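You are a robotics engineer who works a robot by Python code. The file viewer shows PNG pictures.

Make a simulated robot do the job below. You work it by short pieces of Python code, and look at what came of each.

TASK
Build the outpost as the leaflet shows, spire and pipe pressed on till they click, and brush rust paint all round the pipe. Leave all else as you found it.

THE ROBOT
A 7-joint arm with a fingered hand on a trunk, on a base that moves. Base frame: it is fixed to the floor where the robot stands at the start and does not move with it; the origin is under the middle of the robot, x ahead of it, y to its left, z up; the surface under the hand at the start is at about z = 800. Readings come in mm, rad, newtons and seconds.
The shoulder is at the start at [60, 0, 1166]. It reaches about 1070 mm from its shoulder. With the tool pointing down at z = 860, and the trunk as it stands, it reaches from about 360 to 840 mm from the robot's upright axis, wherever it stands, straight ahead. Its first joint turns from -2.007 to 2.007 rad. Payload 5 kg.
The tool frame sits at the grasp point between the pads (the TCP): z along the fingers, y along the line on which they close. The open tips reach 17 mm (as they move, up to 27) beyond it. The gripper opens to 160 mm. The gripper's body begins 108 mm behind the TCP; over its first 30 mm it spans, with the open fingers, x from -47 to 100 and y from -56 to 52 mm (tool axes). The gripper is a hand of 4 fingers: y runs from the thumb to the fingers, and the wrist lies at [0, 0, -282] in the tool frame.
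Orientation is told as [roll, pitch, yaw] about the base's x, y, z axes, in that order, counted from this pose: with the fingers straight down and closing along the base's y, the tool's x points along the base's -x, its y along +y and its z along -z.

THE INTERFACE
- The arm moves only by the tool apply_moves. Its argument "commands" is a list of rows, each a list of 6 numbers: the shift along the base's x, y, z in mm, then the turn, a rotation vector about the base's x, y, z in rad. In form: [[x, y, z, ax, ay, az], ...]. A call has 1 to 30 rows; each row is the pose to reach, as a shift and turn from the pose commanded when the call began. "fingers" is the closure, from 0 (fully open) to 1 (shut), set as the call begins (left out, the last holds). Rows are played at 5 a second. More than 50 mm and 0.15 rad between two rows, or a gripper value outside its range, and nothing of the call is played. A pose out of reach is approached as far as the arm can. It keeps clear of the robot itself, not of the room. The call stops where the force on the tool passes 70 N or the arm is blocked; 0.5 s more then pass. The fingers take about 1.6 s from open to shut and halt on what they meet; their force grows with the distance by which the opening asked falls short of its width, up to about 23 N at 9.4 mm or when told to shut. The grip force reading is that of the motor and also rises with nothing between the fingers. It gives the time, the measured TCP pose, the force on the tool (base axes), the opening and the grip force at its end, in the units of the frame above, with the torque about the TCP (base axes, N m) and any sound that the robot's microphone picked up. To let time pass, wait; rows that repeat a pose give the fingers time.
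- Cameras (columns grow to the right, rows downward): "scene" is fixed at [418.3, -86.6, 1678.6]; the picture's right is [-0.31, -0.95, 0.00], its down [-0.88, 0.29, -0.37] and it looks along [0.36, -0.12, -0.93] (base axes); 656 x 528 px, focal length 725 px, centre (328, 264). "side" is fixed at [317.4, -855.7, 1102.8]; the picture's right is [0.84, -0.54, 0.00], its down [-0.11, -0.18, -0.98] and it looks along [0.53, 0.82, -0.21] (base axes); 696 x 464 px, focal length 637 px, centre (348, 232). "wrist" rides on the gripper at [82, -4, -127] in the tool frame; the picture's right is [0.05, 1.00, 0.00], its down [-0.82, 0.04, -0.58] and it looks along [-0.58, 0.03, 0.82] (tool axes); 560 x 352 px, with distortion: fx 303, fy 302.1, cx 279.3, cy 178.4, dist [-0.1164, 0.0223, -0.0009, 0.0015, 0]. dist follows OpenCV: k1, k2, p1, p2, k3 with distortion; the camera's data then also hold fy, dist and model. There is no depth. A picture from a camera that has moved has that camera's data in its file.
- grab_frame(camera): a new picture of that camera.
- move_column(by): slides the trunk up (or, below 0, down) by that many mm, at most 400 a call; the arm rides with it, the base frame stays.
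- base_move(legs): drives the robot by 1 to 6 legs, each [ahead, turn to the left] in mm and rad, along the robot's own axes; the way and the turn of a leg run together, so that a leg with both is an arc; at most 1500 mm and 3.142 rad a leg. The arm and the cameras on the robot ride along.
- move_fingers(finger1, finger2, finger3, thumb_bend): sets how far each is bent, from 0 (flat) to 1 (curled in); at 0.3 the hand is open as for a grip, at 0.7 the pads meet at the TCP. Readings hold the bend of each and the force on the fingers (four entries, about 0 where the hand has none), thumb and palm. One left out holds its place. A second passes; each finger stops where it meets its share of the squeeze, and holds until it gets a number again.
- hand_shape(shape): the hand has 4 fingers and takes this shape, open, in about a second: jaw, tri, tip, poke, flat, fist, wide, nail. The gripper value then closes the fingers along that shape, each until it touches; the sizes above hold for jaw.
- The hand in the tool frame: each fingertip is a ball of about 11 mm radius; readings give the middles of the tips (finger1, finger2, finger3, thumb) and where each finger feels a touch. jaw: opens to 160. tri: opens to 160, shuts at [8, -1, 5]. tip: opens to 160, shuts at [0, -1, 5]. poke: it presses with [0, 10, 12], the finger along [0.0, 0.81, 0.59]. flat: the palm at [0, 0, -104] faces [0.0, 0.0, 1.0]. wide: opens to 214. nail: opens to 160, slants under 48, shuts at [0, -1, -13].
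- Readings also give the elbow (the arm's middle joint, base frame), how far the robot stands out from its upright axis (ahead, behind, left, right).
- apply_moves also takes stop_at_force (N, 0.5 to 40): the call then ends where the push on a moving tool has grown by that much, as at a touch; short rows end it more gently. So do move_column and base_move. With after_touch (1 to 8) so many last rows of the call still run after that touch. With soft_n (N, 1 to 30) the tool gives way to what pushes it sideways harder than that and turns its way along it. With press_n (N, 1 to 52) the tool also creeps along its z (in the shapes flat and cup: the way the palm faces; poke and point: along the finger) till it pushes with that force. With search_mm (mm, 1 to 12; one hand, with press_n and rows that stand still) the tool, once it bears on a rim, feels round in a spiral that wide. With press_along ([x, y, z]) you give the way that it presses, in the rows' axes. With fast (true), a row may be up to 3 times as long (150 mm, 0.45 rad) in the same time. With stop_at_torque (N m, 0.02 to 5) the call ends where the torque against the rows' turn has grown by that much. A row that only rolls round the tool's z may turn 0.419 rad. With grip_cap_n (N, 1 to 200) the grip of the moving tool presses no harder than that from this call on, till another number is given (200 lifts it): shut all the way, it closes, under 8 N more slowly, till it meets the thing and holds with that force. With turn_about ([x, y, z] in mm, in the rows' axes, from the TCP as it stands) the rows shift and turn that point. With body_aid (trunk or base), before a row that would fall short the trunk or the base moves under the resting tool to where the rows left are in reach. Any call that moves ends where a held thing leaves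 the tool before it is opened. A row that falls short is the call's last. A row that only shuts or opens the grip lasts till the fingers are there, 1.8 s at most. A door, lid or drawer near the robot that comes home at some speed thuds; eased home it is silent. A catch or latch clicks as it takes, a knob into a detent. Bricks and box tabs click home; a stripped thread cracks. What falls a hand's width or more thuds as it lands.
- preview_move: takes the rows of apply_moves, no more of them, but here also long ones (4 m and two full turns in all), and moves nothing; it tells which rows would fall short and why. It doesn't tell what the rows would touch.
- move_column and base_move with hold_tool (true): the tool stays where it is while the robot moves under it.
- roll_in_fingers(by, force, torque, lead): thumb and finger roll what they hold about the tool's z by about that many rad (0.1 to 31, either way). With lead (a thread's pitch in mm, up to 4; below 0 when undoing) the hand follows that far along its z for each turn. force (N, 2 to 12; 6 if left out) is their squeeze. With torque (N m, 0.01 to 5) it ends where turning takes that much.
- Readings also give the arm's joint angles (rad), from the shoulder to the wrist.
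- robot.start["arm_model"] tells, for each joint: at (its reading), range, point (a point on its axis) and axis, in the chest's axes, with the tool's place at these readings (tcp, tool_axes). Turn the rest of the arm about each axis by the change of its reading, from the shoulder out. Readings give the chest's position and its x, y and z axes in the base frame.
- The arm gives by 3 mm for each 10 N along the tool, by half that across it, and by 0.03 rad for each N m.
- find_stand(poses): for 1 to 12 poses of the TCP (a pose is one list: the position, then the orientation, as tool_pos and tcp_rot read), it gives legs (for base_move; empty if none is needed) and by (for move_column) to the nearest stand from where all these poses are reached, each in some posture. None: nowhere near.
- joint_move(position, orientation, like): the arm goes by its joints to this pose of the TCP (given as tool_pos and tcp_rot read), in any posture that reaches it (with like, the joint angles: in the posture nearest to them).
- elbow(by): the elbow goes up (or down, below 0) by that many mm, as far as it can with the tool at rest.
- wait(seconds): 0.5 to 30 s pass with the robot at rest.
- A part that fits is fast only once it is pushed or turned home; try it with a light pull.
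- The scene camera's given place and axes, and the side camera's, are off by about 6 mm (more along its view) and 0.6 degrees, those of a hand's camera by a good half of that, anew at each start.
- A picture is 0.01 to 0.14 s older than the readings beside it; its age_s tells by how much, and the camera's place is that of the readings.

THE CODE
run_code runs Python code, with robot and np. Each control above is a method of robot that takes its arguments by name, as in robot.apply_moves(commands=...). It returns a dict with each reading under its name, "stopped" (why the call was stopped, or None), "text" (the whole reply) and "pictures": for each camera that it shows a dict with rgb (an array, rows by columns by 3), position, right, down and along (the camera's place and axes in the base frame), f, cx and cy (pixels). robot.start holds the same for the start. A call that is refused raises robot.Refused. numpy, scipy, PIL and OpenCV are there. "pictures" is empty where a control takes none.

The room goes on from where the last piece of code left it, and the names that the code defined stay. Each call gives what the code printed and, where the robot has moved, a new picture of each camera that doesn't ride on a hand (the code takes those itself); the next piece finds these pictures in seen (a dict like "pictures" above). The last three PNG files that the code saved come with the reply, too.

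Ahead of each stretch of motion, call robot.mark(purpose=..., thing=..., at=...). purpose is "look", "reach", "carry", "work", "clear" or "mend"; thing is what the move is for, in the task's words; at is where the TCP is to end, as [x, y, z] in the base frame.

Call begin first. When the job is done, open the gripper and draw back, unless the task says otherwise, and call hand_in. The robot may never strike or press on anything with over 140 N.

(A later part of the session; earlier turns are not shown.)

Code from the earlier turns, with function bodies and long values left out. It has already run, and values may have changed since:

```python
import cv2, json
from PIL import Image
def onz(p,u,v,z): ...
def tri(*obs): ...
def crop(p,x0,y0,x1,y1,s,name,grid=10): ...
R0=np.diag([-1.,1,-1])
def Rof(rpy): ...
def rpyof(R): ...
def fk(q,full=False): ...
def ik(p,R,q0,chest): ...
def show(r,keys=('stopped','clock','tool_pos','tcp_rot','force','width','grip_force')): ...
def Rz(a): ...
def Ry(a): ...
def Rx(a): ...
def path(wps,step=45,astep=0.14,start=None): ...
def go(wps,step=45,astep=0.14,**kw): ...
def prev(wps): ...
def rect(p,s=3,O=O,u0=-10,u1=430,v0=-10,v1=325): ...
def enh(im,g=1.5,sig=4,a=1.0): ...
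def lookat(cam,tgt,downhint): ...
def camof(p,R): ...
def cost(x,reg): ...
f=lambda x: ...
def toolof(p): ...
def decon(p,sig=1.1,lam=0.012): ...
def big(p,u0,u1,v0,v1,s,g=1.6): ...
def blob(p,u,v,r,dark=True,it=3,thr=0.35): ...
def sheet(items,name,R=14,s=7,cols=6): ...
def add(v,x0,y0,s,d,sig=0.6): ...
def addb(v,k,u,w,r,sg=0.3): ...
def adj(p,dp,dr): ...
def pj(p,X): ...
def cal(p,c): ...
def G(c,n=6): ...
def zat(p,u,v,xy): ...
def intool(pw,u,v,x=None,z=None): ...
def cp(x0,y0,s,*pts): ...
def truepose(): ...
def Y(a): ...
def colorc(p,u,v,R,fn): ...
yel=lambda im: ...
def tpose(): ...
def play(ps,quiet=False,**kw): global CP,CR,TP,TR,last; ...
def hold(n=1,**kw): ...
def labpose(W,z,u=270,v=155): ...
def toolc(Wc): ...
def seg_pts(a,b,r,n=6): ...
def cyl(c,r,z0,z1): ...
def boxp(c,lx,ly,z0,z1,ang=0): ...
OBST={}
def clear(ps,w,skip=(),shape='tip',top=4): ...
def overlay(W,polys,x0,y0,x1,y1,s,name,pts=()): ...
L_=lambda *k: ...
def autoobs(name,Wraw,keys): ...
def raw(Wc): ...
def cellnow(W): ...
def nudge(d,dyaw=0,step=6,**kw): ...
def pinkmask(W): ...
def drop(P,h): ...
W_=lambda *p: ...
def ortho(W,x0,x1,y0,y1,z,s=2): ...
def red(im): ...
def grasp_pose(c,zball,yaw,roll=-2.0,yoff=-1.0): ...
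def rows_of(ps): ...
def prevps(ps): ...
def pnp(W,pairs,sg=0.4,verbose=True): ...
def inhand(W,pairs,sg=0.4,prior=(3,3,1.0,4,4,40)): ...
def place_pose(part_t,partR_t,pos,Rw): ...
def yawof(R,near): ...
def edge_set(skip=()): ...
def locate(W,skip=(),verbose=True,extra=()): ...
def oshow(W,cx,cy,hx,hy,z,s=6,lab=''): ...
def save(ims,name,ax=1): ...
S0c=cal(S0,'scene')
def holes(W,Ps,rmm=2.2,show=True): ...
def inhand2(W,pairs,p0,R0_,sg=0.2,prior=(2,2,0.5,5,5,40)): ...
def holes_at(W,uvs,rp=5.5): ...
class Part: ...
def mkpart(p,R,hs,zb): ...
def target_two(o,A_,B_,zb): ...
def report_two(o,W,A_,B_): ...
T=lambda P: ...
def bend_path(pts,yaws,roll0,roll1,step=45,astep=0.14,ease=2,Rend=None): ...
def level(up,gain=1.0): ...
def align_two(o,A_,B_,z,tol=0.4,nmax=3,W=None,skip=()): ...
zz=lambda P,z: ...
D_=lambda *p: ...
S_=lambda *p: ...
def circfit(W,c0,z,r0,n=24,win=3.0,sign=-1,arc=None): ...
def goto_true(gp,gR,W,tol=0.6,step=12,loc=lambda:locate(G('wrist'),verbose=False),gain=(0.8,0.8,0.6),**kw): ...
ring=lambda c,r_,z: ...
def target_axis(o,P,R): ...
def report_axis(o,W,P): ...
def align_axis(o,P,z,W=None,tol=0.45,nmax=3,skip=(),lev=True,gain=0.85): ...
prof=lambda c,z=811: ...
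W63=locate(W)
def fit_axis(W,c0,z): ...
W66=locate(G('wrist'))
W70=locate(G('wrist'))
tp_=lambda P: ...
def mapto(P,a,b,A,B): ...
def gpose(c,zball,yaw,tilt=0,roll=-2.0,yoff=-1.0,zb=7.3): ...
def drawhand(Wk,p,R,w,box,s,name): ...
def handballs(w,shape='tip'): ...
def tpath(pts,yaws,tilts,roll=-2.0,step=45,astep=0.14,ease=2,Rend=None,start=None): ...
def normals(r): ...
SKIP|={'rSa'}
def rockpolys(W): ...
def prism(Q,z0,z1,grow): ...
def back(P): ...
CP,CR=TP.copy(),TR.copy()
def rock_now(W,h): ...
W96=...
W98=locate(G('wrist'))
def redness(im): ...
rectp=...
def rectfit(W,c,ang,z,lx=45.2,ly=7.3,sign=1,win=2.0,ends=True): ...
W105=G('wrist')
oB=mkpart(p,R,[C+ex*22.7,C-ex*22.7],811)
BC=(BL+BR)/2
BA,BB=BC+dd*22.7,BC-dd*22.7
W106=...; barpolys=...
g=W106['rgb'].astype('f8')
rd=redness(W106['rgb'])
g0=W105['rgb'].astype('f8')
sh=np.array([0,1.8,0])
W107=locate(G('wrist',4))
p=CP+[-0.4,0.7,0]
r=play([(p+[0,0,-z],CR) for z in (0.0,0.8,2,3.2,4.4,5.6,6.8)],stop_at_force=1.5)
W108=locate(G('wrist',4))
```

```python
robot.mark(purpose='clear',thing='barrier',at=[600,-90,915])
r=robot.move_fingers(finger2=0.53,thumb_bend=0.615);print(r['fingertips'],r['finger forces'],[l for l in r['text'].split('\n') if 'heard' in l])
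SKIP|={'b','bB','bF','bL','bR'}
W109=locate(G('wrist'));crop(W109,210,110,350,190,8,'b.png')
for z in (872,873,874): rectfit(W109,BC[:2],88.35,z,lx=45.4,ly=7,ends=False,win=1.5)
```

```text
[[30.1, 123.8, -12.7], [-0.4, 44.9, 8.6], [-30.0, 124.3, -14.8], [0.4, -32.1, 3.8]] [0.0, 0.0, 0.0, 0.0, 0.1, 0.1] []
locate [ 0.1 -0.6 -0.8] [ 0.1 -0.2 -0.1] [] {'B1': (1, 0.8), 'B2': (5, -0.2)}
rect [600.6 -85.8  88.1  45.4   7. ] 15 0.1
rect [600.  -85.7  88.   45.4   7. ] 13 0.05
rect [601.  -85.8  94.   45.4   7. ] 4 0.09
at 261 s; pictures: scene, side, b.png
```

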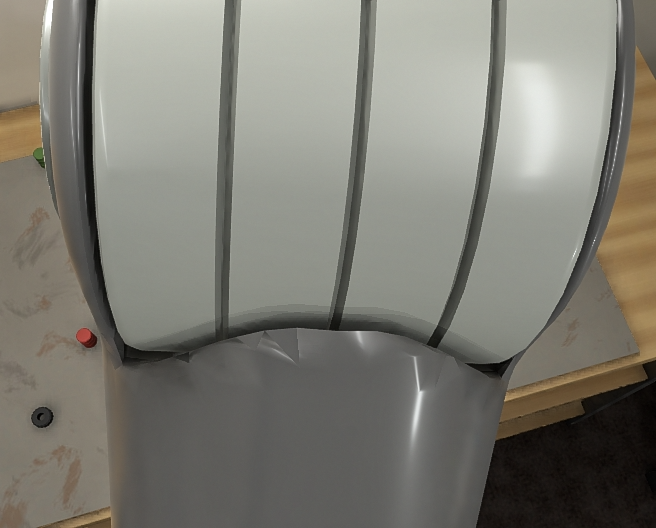

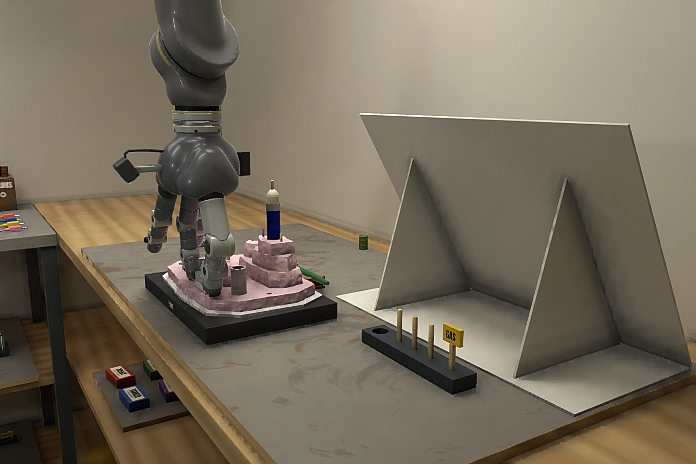

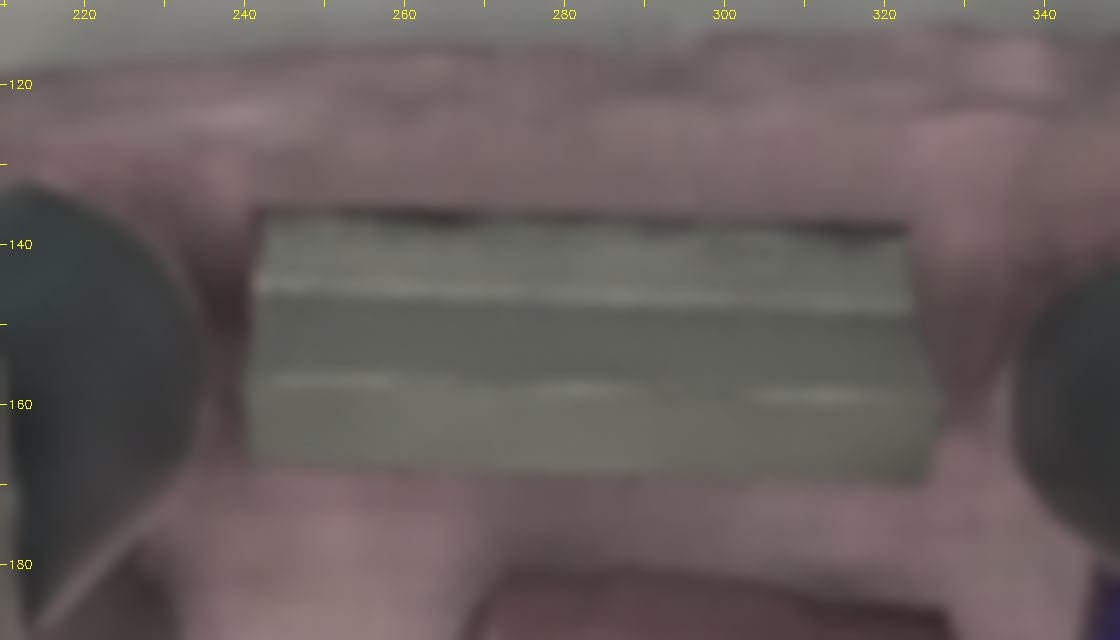

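```python
OBST['barrier']=boxp(BC,9,45.4,853,871,-1.65)
ims=[]
for w in (W63,W96,W98,W70):
    u,v=pj(w,[661.5,185.1,816])[0];u=int(u);v=int(v);ims.append(crop(w,u-24,v-24,u+24,v+24,9,'a.png'))
save(ims,'a.png')
obs=[]
for w in (W63,W96,W98,W70,S0c):
    u,v=holes(w,[[661.5,185.1,820]],rmm=4)[0];obs.append((w,u,v));print(u,v,onz(w,u,v,820))
print(tri(*obs))
D=G('side',16);crop(D,138,230,162,248,30,'d.png');print(pj(D,[[674,405,811],[674,405,820]]))
ims=[]
for w in (W96,W66,W70):
    u,v=pj(w,[674,405,816])[0];u=int(u);v=int(v);ims.append(crop(w,u-16,v-14,u+16,min(352,v+14),14,'b.png'))
save(ims,'b.png')
```

```text
208.07219728183998 238.30945206321874 [661.3 185.2 820. ]
221.92078887811184 217.64605085487153 [661.5 185.8 820. ]
213.69727867238592 245.87251248154138 [662.  185.8 820. ]
289.5515055467512 264.6228209191759 [661.4 186.2 820. ]
38.46846428017977 415.7306679064002 [662.8 187.4 820. ]
(array([661.9, 186.3, 819.8]), array([0.8, 0.4, 0.4, 0.5, 1.4]))
[[149.5 242.5]
 [149.2 238.1]]
at 261 s; pictures: a.png, d.png, b.png
```

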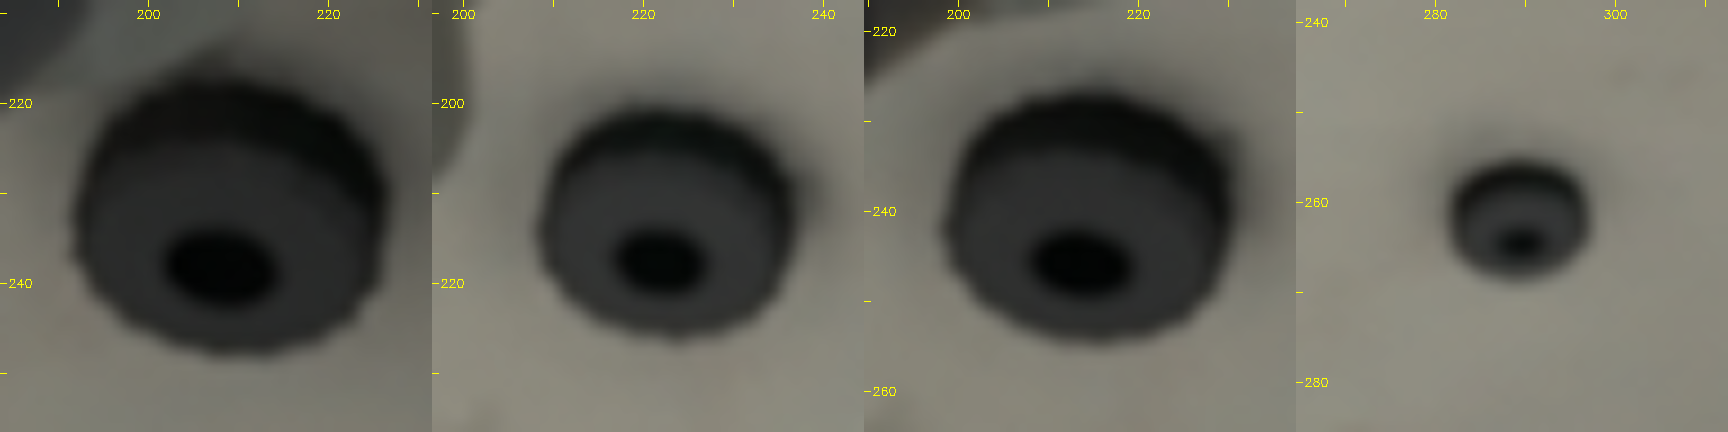

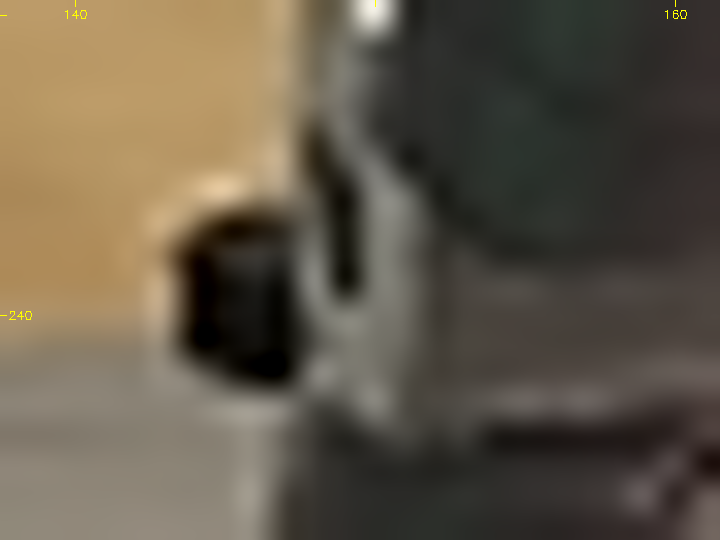

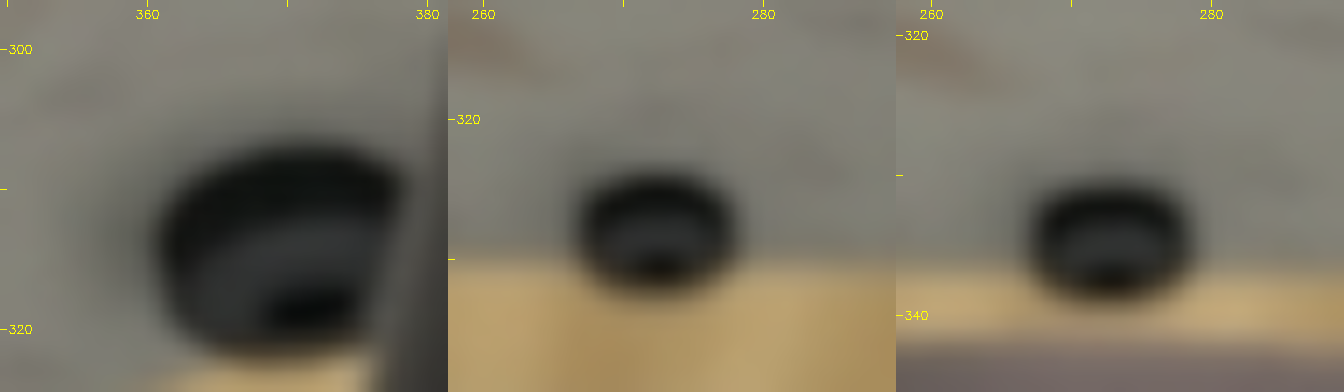

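```python
r=go([(CP+[0,0,10],CR),(CP+[-2,6,46],CR)],step=25,quiet=True)
D=G('side',12);overlay(D,[rectp(BC,45.4,7,871,88.35)],180,255,255,305,12,'d.png')
r=robot.hand_shape(shape='nail');print(r['fingertips'],r['width'])
T1=np.array([661.6,185.7,820.])
R1=Y(0);hp=np.array([T1[0],T1[1]+1,856])
ps=tpath([[620,30,925],[655,160,895],hp],[yawof(CR,0),0,0,0],[0]*4,roll=0,ease=1)
clear(ps,100,top=4,skip=('tyre1',))
robot.mark(purpose='reach',thing='tyre',at=[661.6,186.7,822])
r=play(ps,fingers=0.785);print(r['fingertips'],r['bend'])
W110=locate(G('wrist'));Image.fromarray(cv2.resize(W110['rgb'],None,fx=2,fy=2,interpolation=cv2.INTER_CUBIC)).save('w.png')
ch=circfit(W110,T1,820,4.2,win=1.5);co=circfit(W110,T1,820,11.7,win=1.5,arc=(-80,80));print(ch,co)
overlay(W110,[ring(ch[0],ch[1],820),ring(ch[0],11.7,820),ring(ch[0],11.7,811)],225,100,320,180,9,'a.png')
```

```text
[[30.1, 123.8, -12.7], [0.3, 89.1, 5.3], [-30.0, 124.3, -14.8], [0.6, -88.8, 6.2]] 159.1
clearance [('pipe', 25.5), ('foam', 29.1), ('rockL', 33.0), ('barrier', 35.6)]
t 265.4 true [661.7 187.1 856.1] err [0.1 0.4 0.1] [3. 2. 2.] F [0.1, -0.1, 1.0] w 48.0 grip 0.0 ff [0.1, 0.0, 0.1, 0.1, 0.1, 0.0] 
[[29.1, 122.6, -12.1], [-0.3, 28.8, -12.4], [-30.0, 124.3, -14.8], [-0.6, -39.0, -8.0]] [0.03, 0.66, 0.02, 0.42]
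locate [ 0.3 -0.6  0.7] [-0.2 -0.3 -0.1] [] {'B1': (12, -0.0), 'B2': (6, -0.0)}
(array([661.5, 185.5, 820. ]), 4.5, 0.06, 24) (array([660.8, 185.5, 820. ]), 11.57, 0.08, 24)
at 266 s; pictures: scene, side, d.png, w.png, a.png
```

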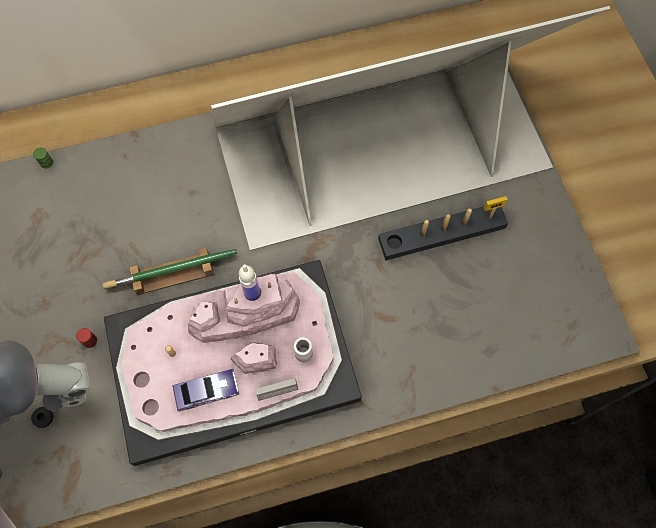

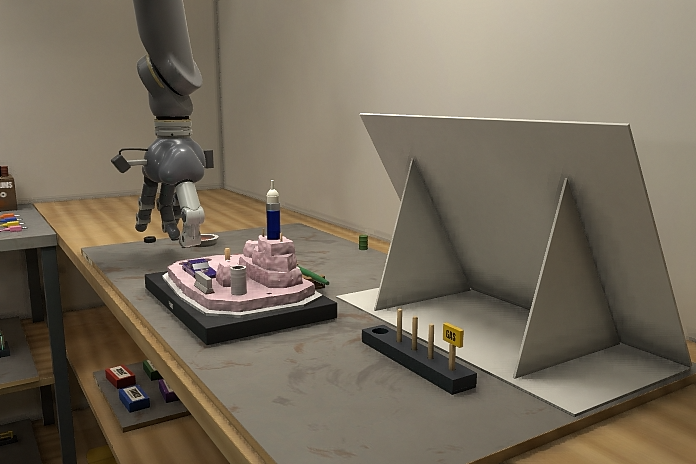

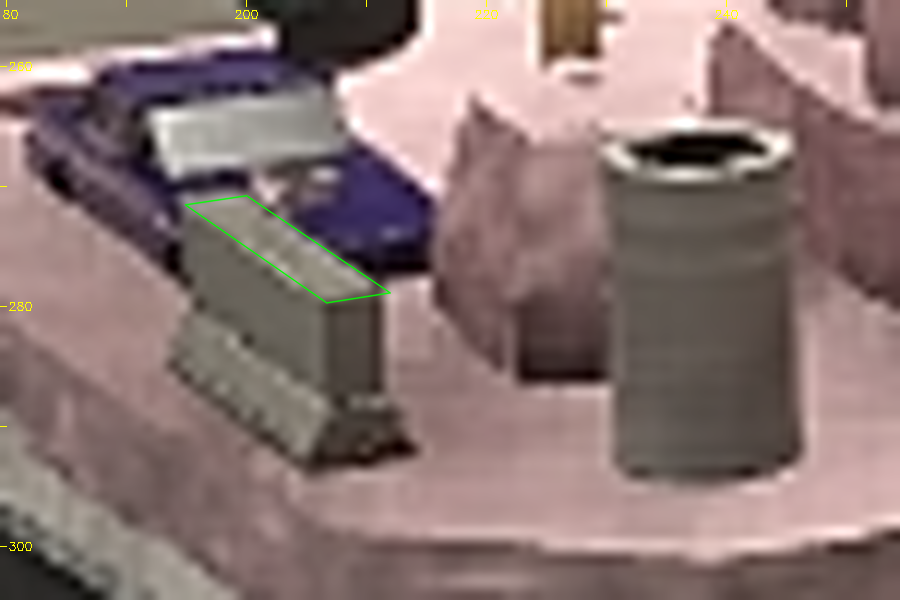

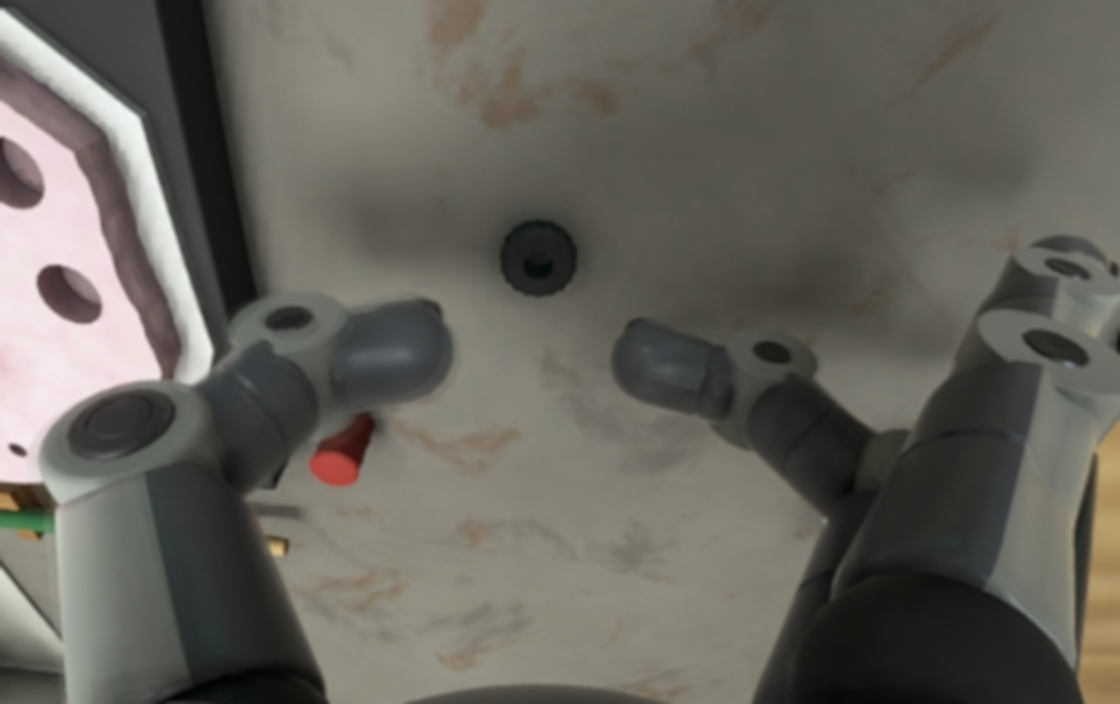

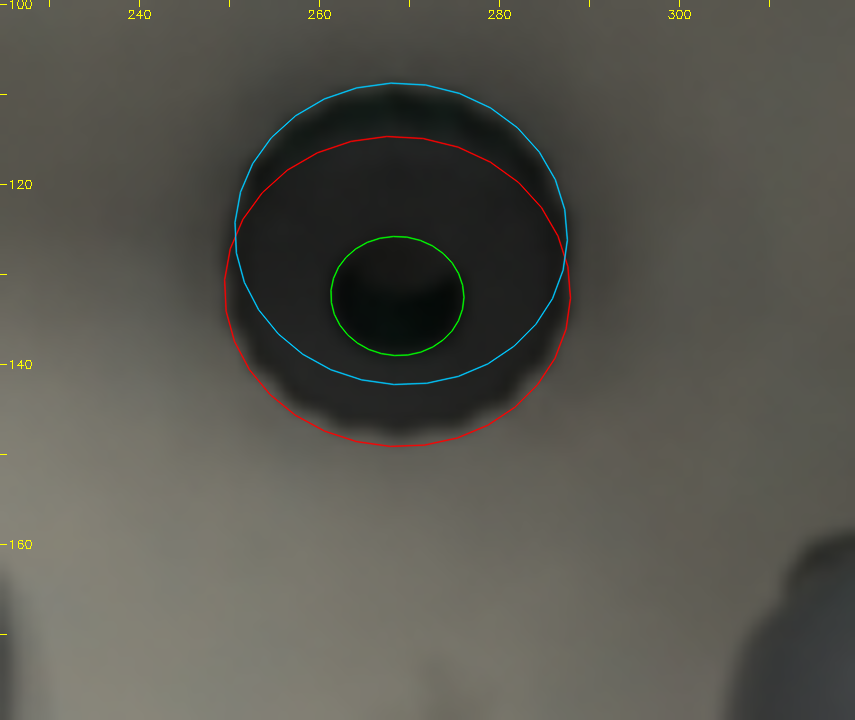

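```python
T1=ch[0].copy()
p,R=toolc(W110);err=p-CP
t=np.array([T1[0],T1[1]+1.0,824])-err*[0.8,0.8,0.5]
r=go([(t,R1)],step=12);print(r['fingertips'],r['bend'])
W111=locate(G('wrist'));p,R=toolc(W111);ch=circfit(W111,T1,820,4.5,win=1.5);off=R.T@(ch[0]-p);print(ch,off)
tips=np.array(r['fingertips']);ym=(tips[1,1]-11+tips[3,1]+13)/2;print(ym)
crop(W111,190,110,350,220,7,'a.png')
D=G('side',12);crop(D,150,215,215,275,12,'d.png')
```

```text
t 267.1 true [661.4 185.  824.6] err [ 0.2 -1.   0.4] [ 3.  2. -0.] F [0.9, -0.7, 0.4] w 35.5 grip 0.1 ff [0.0, 0.0, 0.1, 0.1, 0.1, 0.1] 
[[29.6, 124.2, -14.7], [0.0, 28.2, -12.0], [-30.2, 123.1, -13.2], [0.4, -29.5, -13.8]] [0.02, 0.66, 0.02, 0.51]
locate [-0.1  0.5 -0.6] [0.1 0.2 0.1] [] {'B1': (5, -0.0)}
(array([661.9, 185.1, 820. ]), 4.45, 0.05, 24) [-0.7 -0.4  4.1]
0.34999999999999964
at 267 s; pictures: scene, side, a.png, d.png
```

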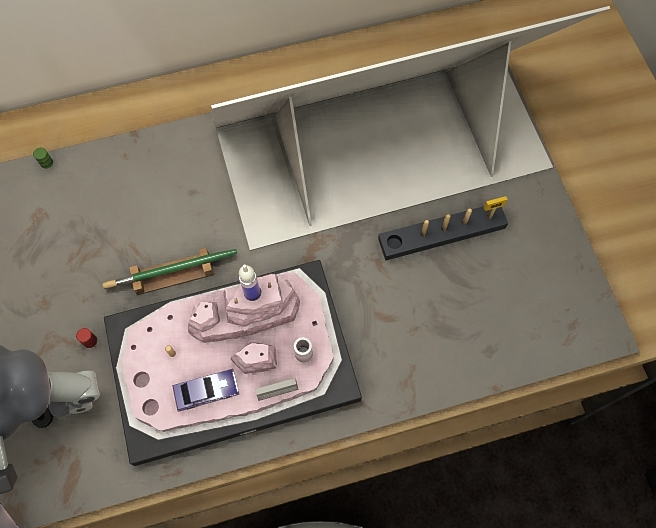

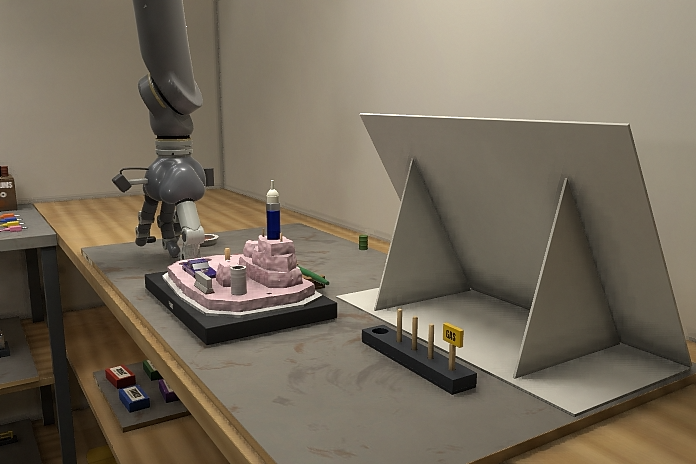

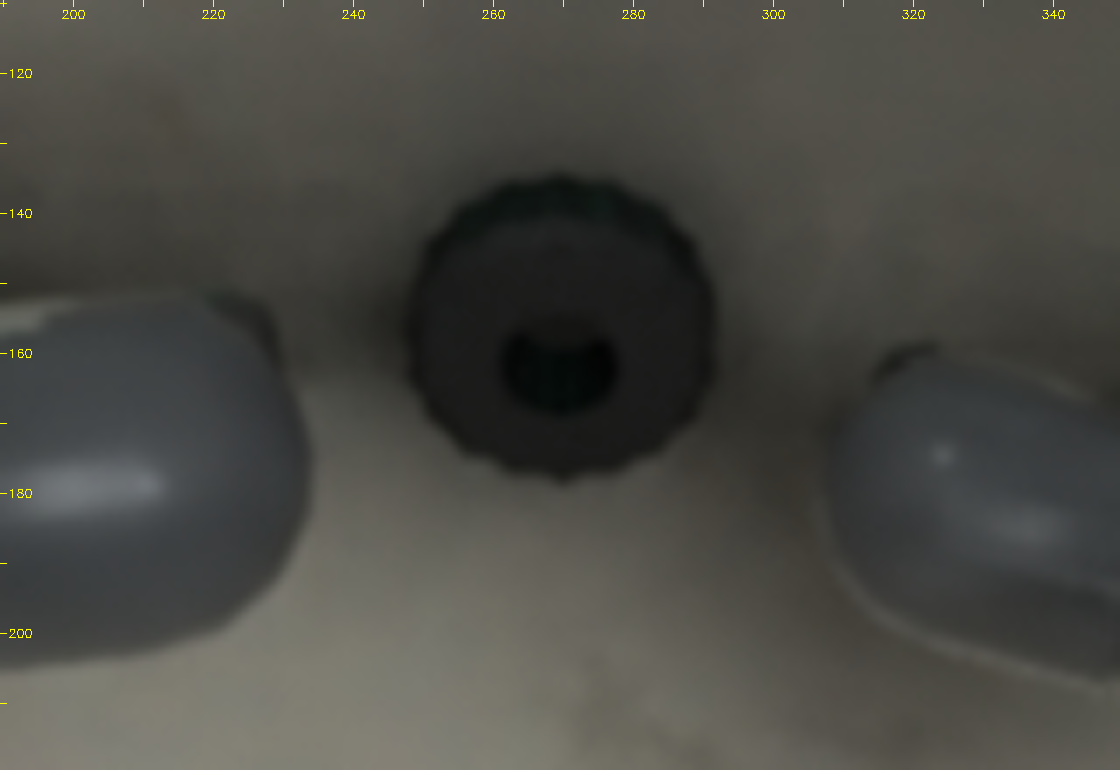

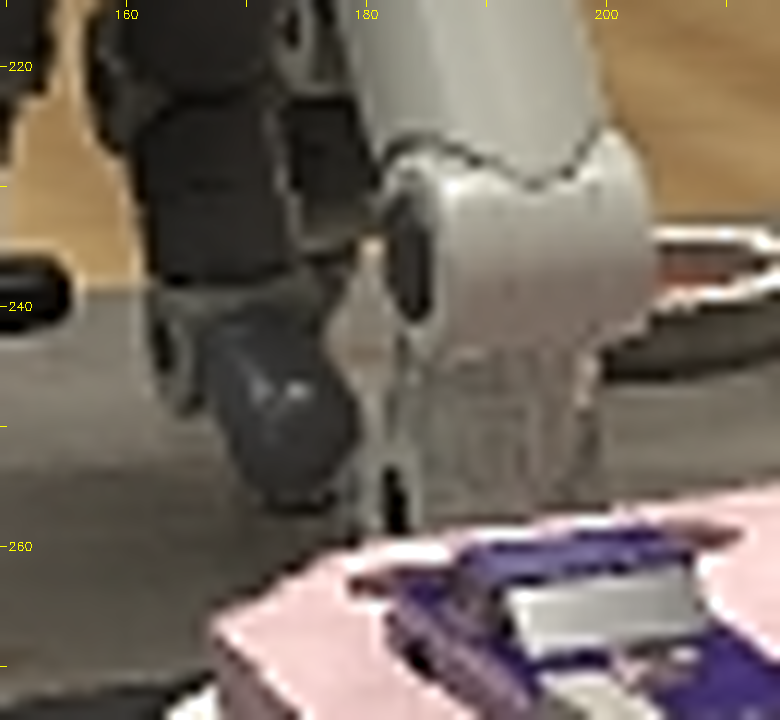

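```python
p=CP+[0.5,0,0]
r=play([(p+[0,0,-z],CR) for z in (4,7,9.5,11.5,13.5,15.5,17)],stop_at_force=2.0)
W112=locate(G('wrist'),verbose=False);ch=circfit(W112,T1,820,4.5,win=1.5);p_,R_=toolc(W112);print(ch,R_.T@(ch[0]-p_))
r=hold(6,fingers=1.0,grip_cap_n=5,press_n=2.5);print(r['fingertips'],r['bend']);normals(r)
W113=locate(G('wrist'),verbose=False)
save([crop(W112,210,120,330,220,6,'a.png'),crop(W113,210,120,330,220,6,'a.png')],'a.png')
```

```text
t 268.9 true [662.5 186.  810.9] err [ 0.8 -0.1  0. ] [2. 1. 3.] F [0.1, 0.7, 0.9] w 35.9 grip 0.0 ff [0.0, 0.3, 0.0, 0.1, 0.9, 0.1] STOP stopped in row 7: the force on the tool changed by as much as was aske
   >> touch: [-, -, -, [0.5, -29.0, -1.3]]
(array([661.6, 185.7, 820. ]), 4.45, 0.02, 20) [ 0.7 -0.1 -9.1]
t 271.8 true [660.6 187.3 814.8] err [0. 0. 0.] [29. -0.  3.] F [0.6, 3.1, 9.0] w 17.5 grip 4.9 ff [3.8, 4.0, 3.9, 0.0, 3.8, 0.0] 
   >> mean force: [0.04, 2.09, 5.74]
   >> touch: [[30.2, 109.1, 5.2], [2.3, 10.0, -9.4], [-29.6, 108.7, 6.1], [1.8, -14.7, -8.8]]
[[29.8, 109.3, -2.4], [-0.6, 17.8, -12.0], [-30.8, 108.9, -3.2], [0.5, -23.0, -12.9]] [0.15, 0.72, 0.15, 0.55]
n [-0.1  0.  -1. ] len 7.6 az 177 el -87
n [-0.3 -0.9 -0.3] len 8.7 az -110 el -19
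n [-0.1  0.  -1. ] len 9.4 az 177 el -83
n [-0.1  0.9 -0.4] len 9.3 az 99 el -24
at 272 s; pictures: scene, side, a.png
```

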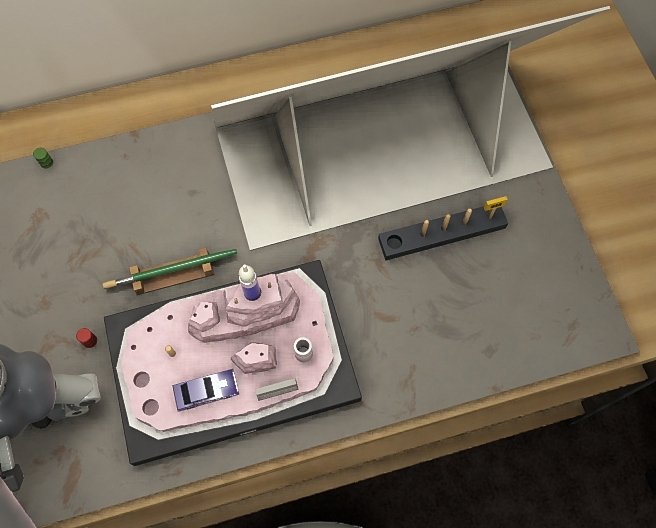

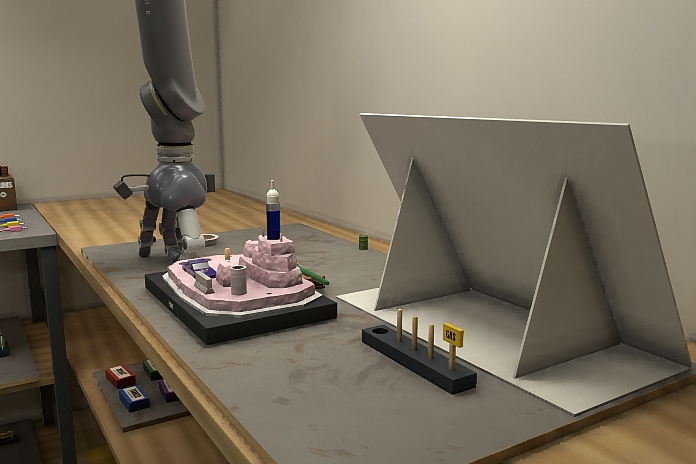

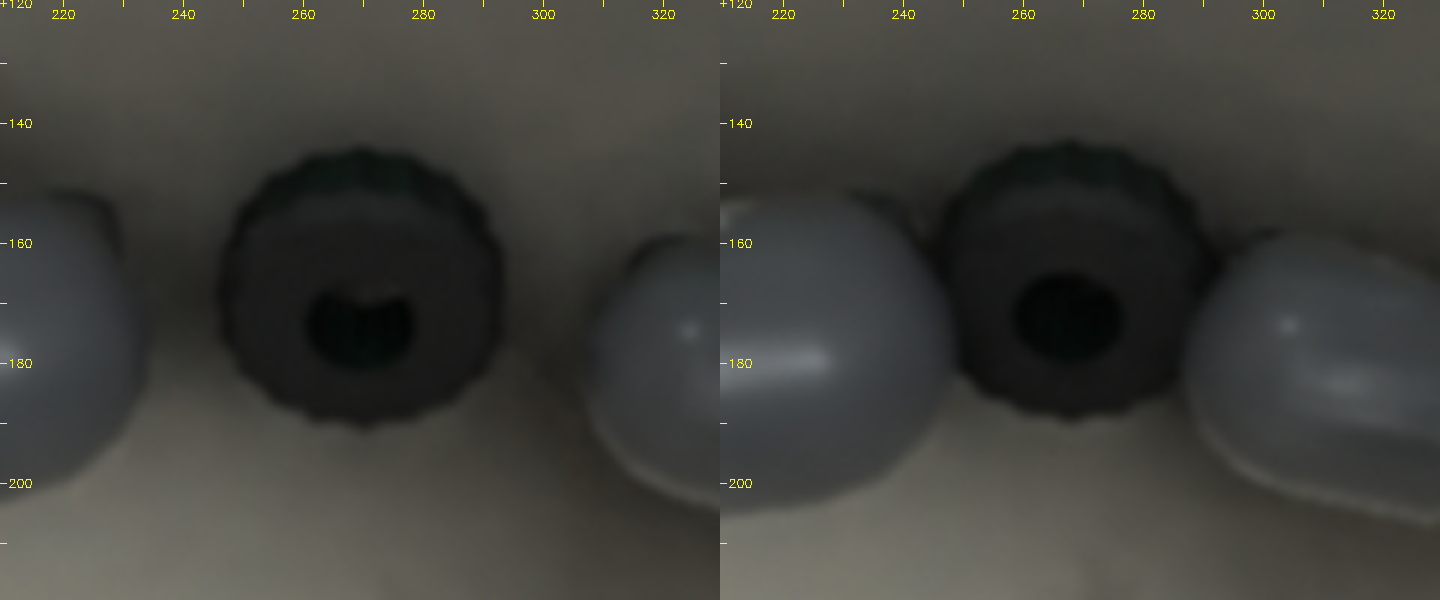

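```python
robot.mark(purpose='carry',thing='tyre',at=[678,19,862])
p=CP.copy()
r=play([(p+[0,0,z],CR) for z in (4,10,18,27,37)]);normals(r);print(r['fingertips'])
CP=TP.copy()
W114=locate(G('wrist'),verbose=False)
save([crop(W113,210,120,330,220,6,'a.png'),crop(W114,210,120,330,220,6,'a.png')],'a.png')
D=G('side',12);crop(D,150,215,215,275,12,'d.png')
```

```text
t 273.2 true [662.  184.3 848.8] err [ 1.4 -3.  -3. ] [ 1. -3.  1.] F [0.0, 0.1, -0.2] w 17.5 grip 5.1 ff [0.0, 4.1, 0.1, 0.0, 3.6, 0.1] 
   >> touch: [-, [1.8, 9.8, -10.3], -, [2.4, -13.6, -9.1]]
n [-0.3 -0.9 -0.2] len 8.5 az -107 el -12
n [-0.2  0.9 -0.4] len 10.3 az 101 el -22
[[29.8, 100.4, 2.1], [-0.6, 17.8, -12.0], [-30.4, 100.7, 2.4], [0.5, -23.0, -12.9]]
at 273 s; pictures: scene, side, a.png, d.png
```

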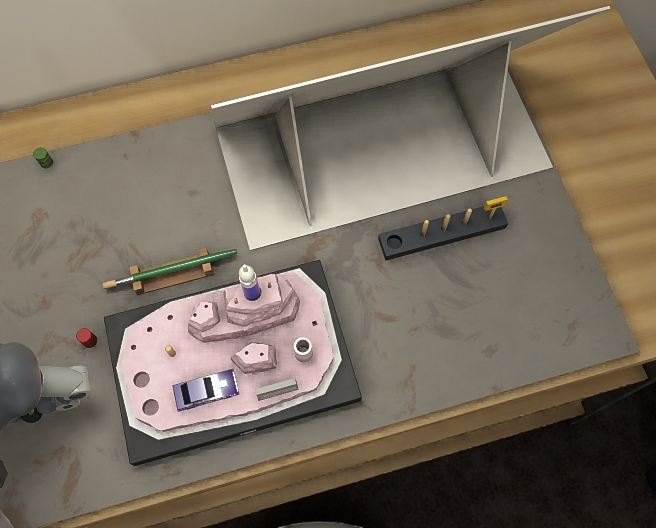

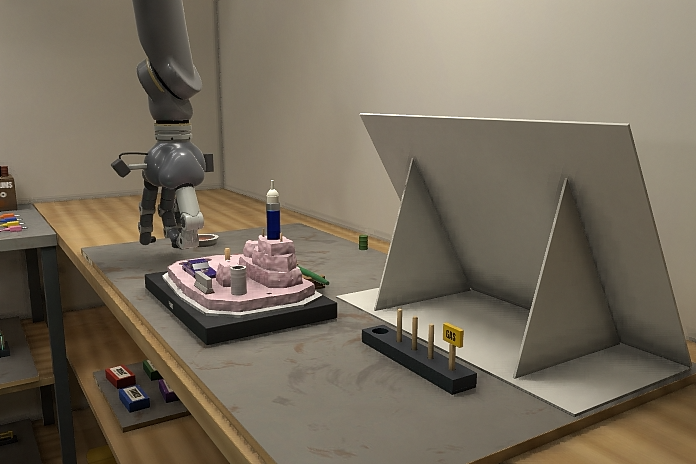

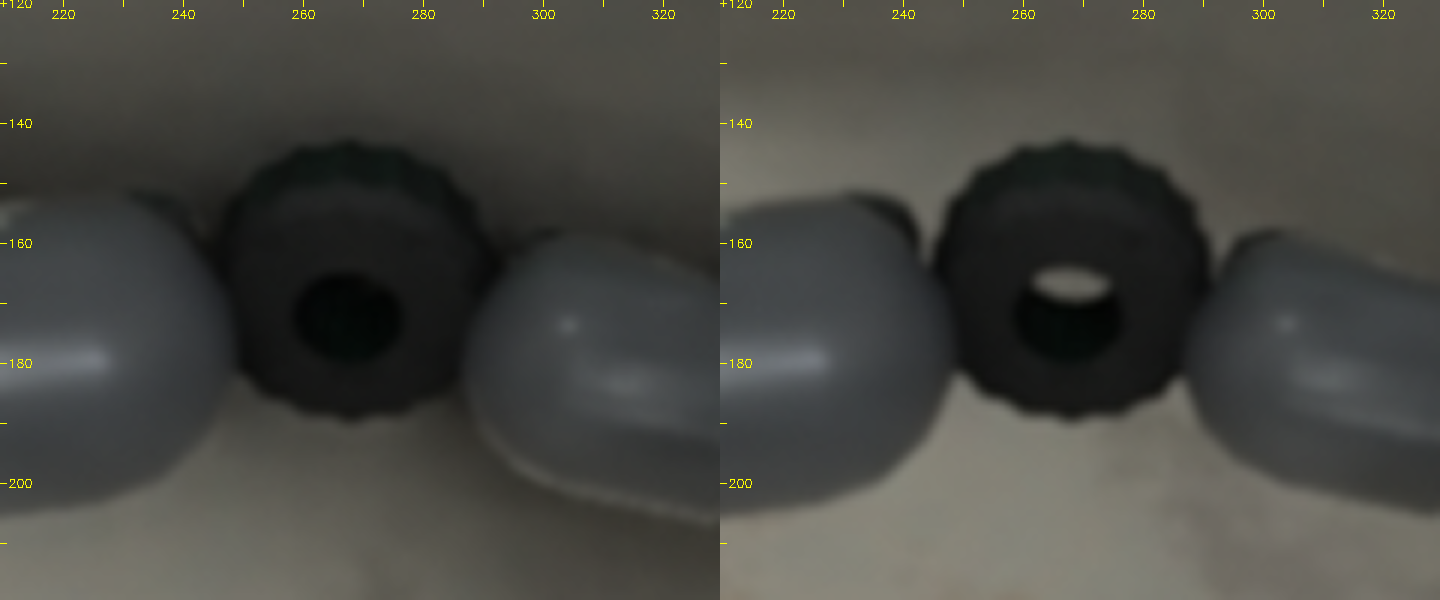

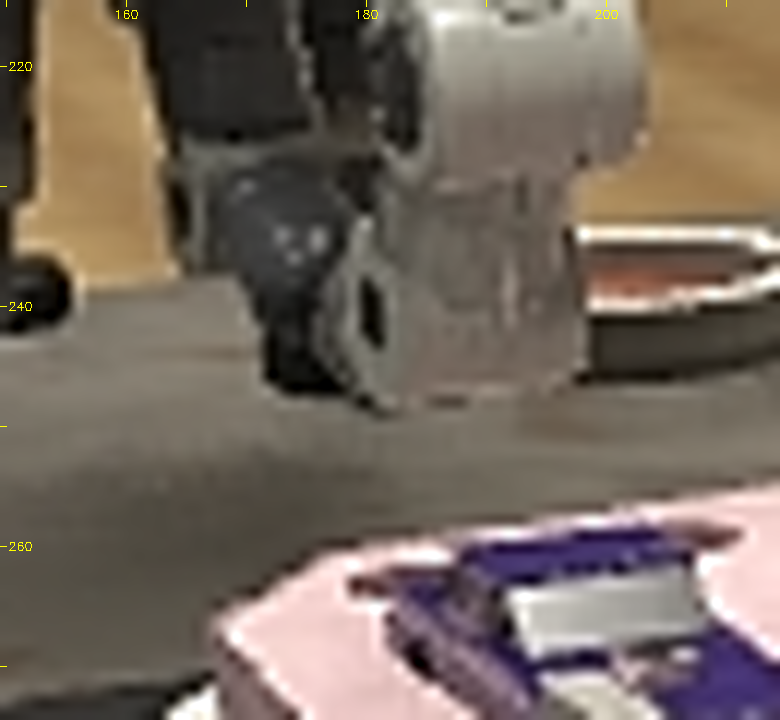

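```python
def tyre_inhand(W,ztop):
    p,R=toolc(W);Wt=dict(W)
    for k in('right','down','along'):Wt[k]=R0@R.T@W[k]
    Wt['position']=R0@R.T@(W['position']-p)
    c0=np.array([-1,-1,-ztop])
    a=circfit(Wt,c0,-ztop,4.45,n=16,win=2,arc=(-75,75));b=circfit(Wt,c0,-ztop,11,n=24,win=2,arc=(-45,45));c=circfit(Wt,c0,-ztop-9,11,n=24,win=2,arc=(120,240))
    g=Wt['rgb'].astype('f8').mean(2)
    print('hole',a,'far rim',b,'near bottom rim',c);return Wt,a,b,c
W112t,*_=tyre_inhand(W112,-9.1);W114t,*_=tyre_inhand(W114,-9.1)
def regist(Wa,Wb,box,mask=None):
    x0,y0,x1,y1=box;A=Wa['rgb'].astype('f4').mean(2);B=Wb['rgb'].astype('f4').mean(2);return
ty=Part();ty.top=np.array([1.4,-1.1,-9.1]);ty.bot=ty.top+[0,0,9]
overlay(W114t,[ring(R0@ty.top,4.45,9.1),ring(R0@ty.top,11.3,9.1),ring(R0@ty.top,11.3,0.1),ring(R0@ty.top,4.45,0.1)],235,135,305,200,10,'a.png')
o112=np.array([0.7,-0.1,-9.1]);overlay(W112t,[ring(R0@o112,4.45,9.1),ring(R0@o112,11.3,9.1),ring(R0@o112,11.3,0.1),ring(R0@o112,4.45,0.1)],235,135,305,200,10,'b.png')
save([np.array(Image.open('b.png')),np.array(Image.open('a.png'))],'a.png')
PEG=np.array([678.2,17.85,876.3])
tp,tR=target_axis(ty,PEG+[0,0,6],Y(-33));print(tp)
ps=tpath([CP+[0,-8,35],[674,70,905],[tp[0],tp[1]+4,897],tp],[0,-2,-25,-33,-33],[0]*5,roll=0,step=30,Rend=tR)
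OBST.pop('tyre1');clear([(p+[0,0,6],R) for p,R in ps],40,top=5)
if prevps(ps):
    r=play(ps);normals(r)
    W115=locate(G('wrist'));report_axis(ty,W115,PEG);tyre_inhand(W115,-9.1)
    p,R=toolc(W115);b=p+R@ty.bot;t=p+R@ty.top
    overlay(W115,[ring(PEG,3.5,852.7),ring(PEG,3.5,876.3),ring(t,4.45,t[2]),ring(b,11.3,b[2])],215,105,325,205,9,'w.png')
```

```text
hole (array([-0.7, -0. ,  9.1]), 4.46, 0.02, 16) far rim (array([-2.3, -0.1,  9.1]), 11.86, 0.12, 24) near bottom rim (array([-0.3, -0. ,  0.1]), 11.81, 0.12, 24)
hole (array([-1.4, -1. ,  9.1]), 4.37, 0.03, 16) far rim (array([-2.4, -0.9,  9.1]), 11.26, 0.13, 24) near bottom rim (array([-1. , -1. ,  0.1]), 11.69, 0.13, 24)
[680.   18.  882.2]
clearance [('slab1', 3.1), ('rockS', 14.7), ('peg', 16.7), ('car', 16.8), ('foam', 18.8)]
every row is in reach
t 275.5 true [680.1  19.1 883. ] err [0.2 1.1 0.8] [-3.  3.  4.] F [0.8, 0.1, -0.4] w 17.6 grip 4.5 ff [0.0, 4.0, 0.1, 0.1, 3.6, 0.0] 
   >> touch: [-, [2.0, 9.9, -9.9], -, [1.7, -14.5, -8.7]]
n [-0.8 -0.6 -0.2] len 8.6 az -141 el -14
n [ 0.4  0.8 -0.4] len 9.6 az 65 el -26
locate [ 0.2 -0.6 -0.5] [-0.1  0.  -0.2] [('H1', 0.2, 0.0)] {'B1': (12, 0.2), 'B2': (9, 0.2)}
bottom [678.6  18.4 882.7] off [-0.4 -0.5] tilt [3. 3.]
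hole (array([-1.4, -1. ,  9.1]), 4.36, 0.05, 16) far rim (array([-2.4, -0.9,  9.1]), 11.24, 0.13, 24) near bottom rim (array([-1.1, -1. ,  0.1]), 11.64, 0.15, 24)
at 276 s; pictures: scene, side, b.png, a.png, w.png
```

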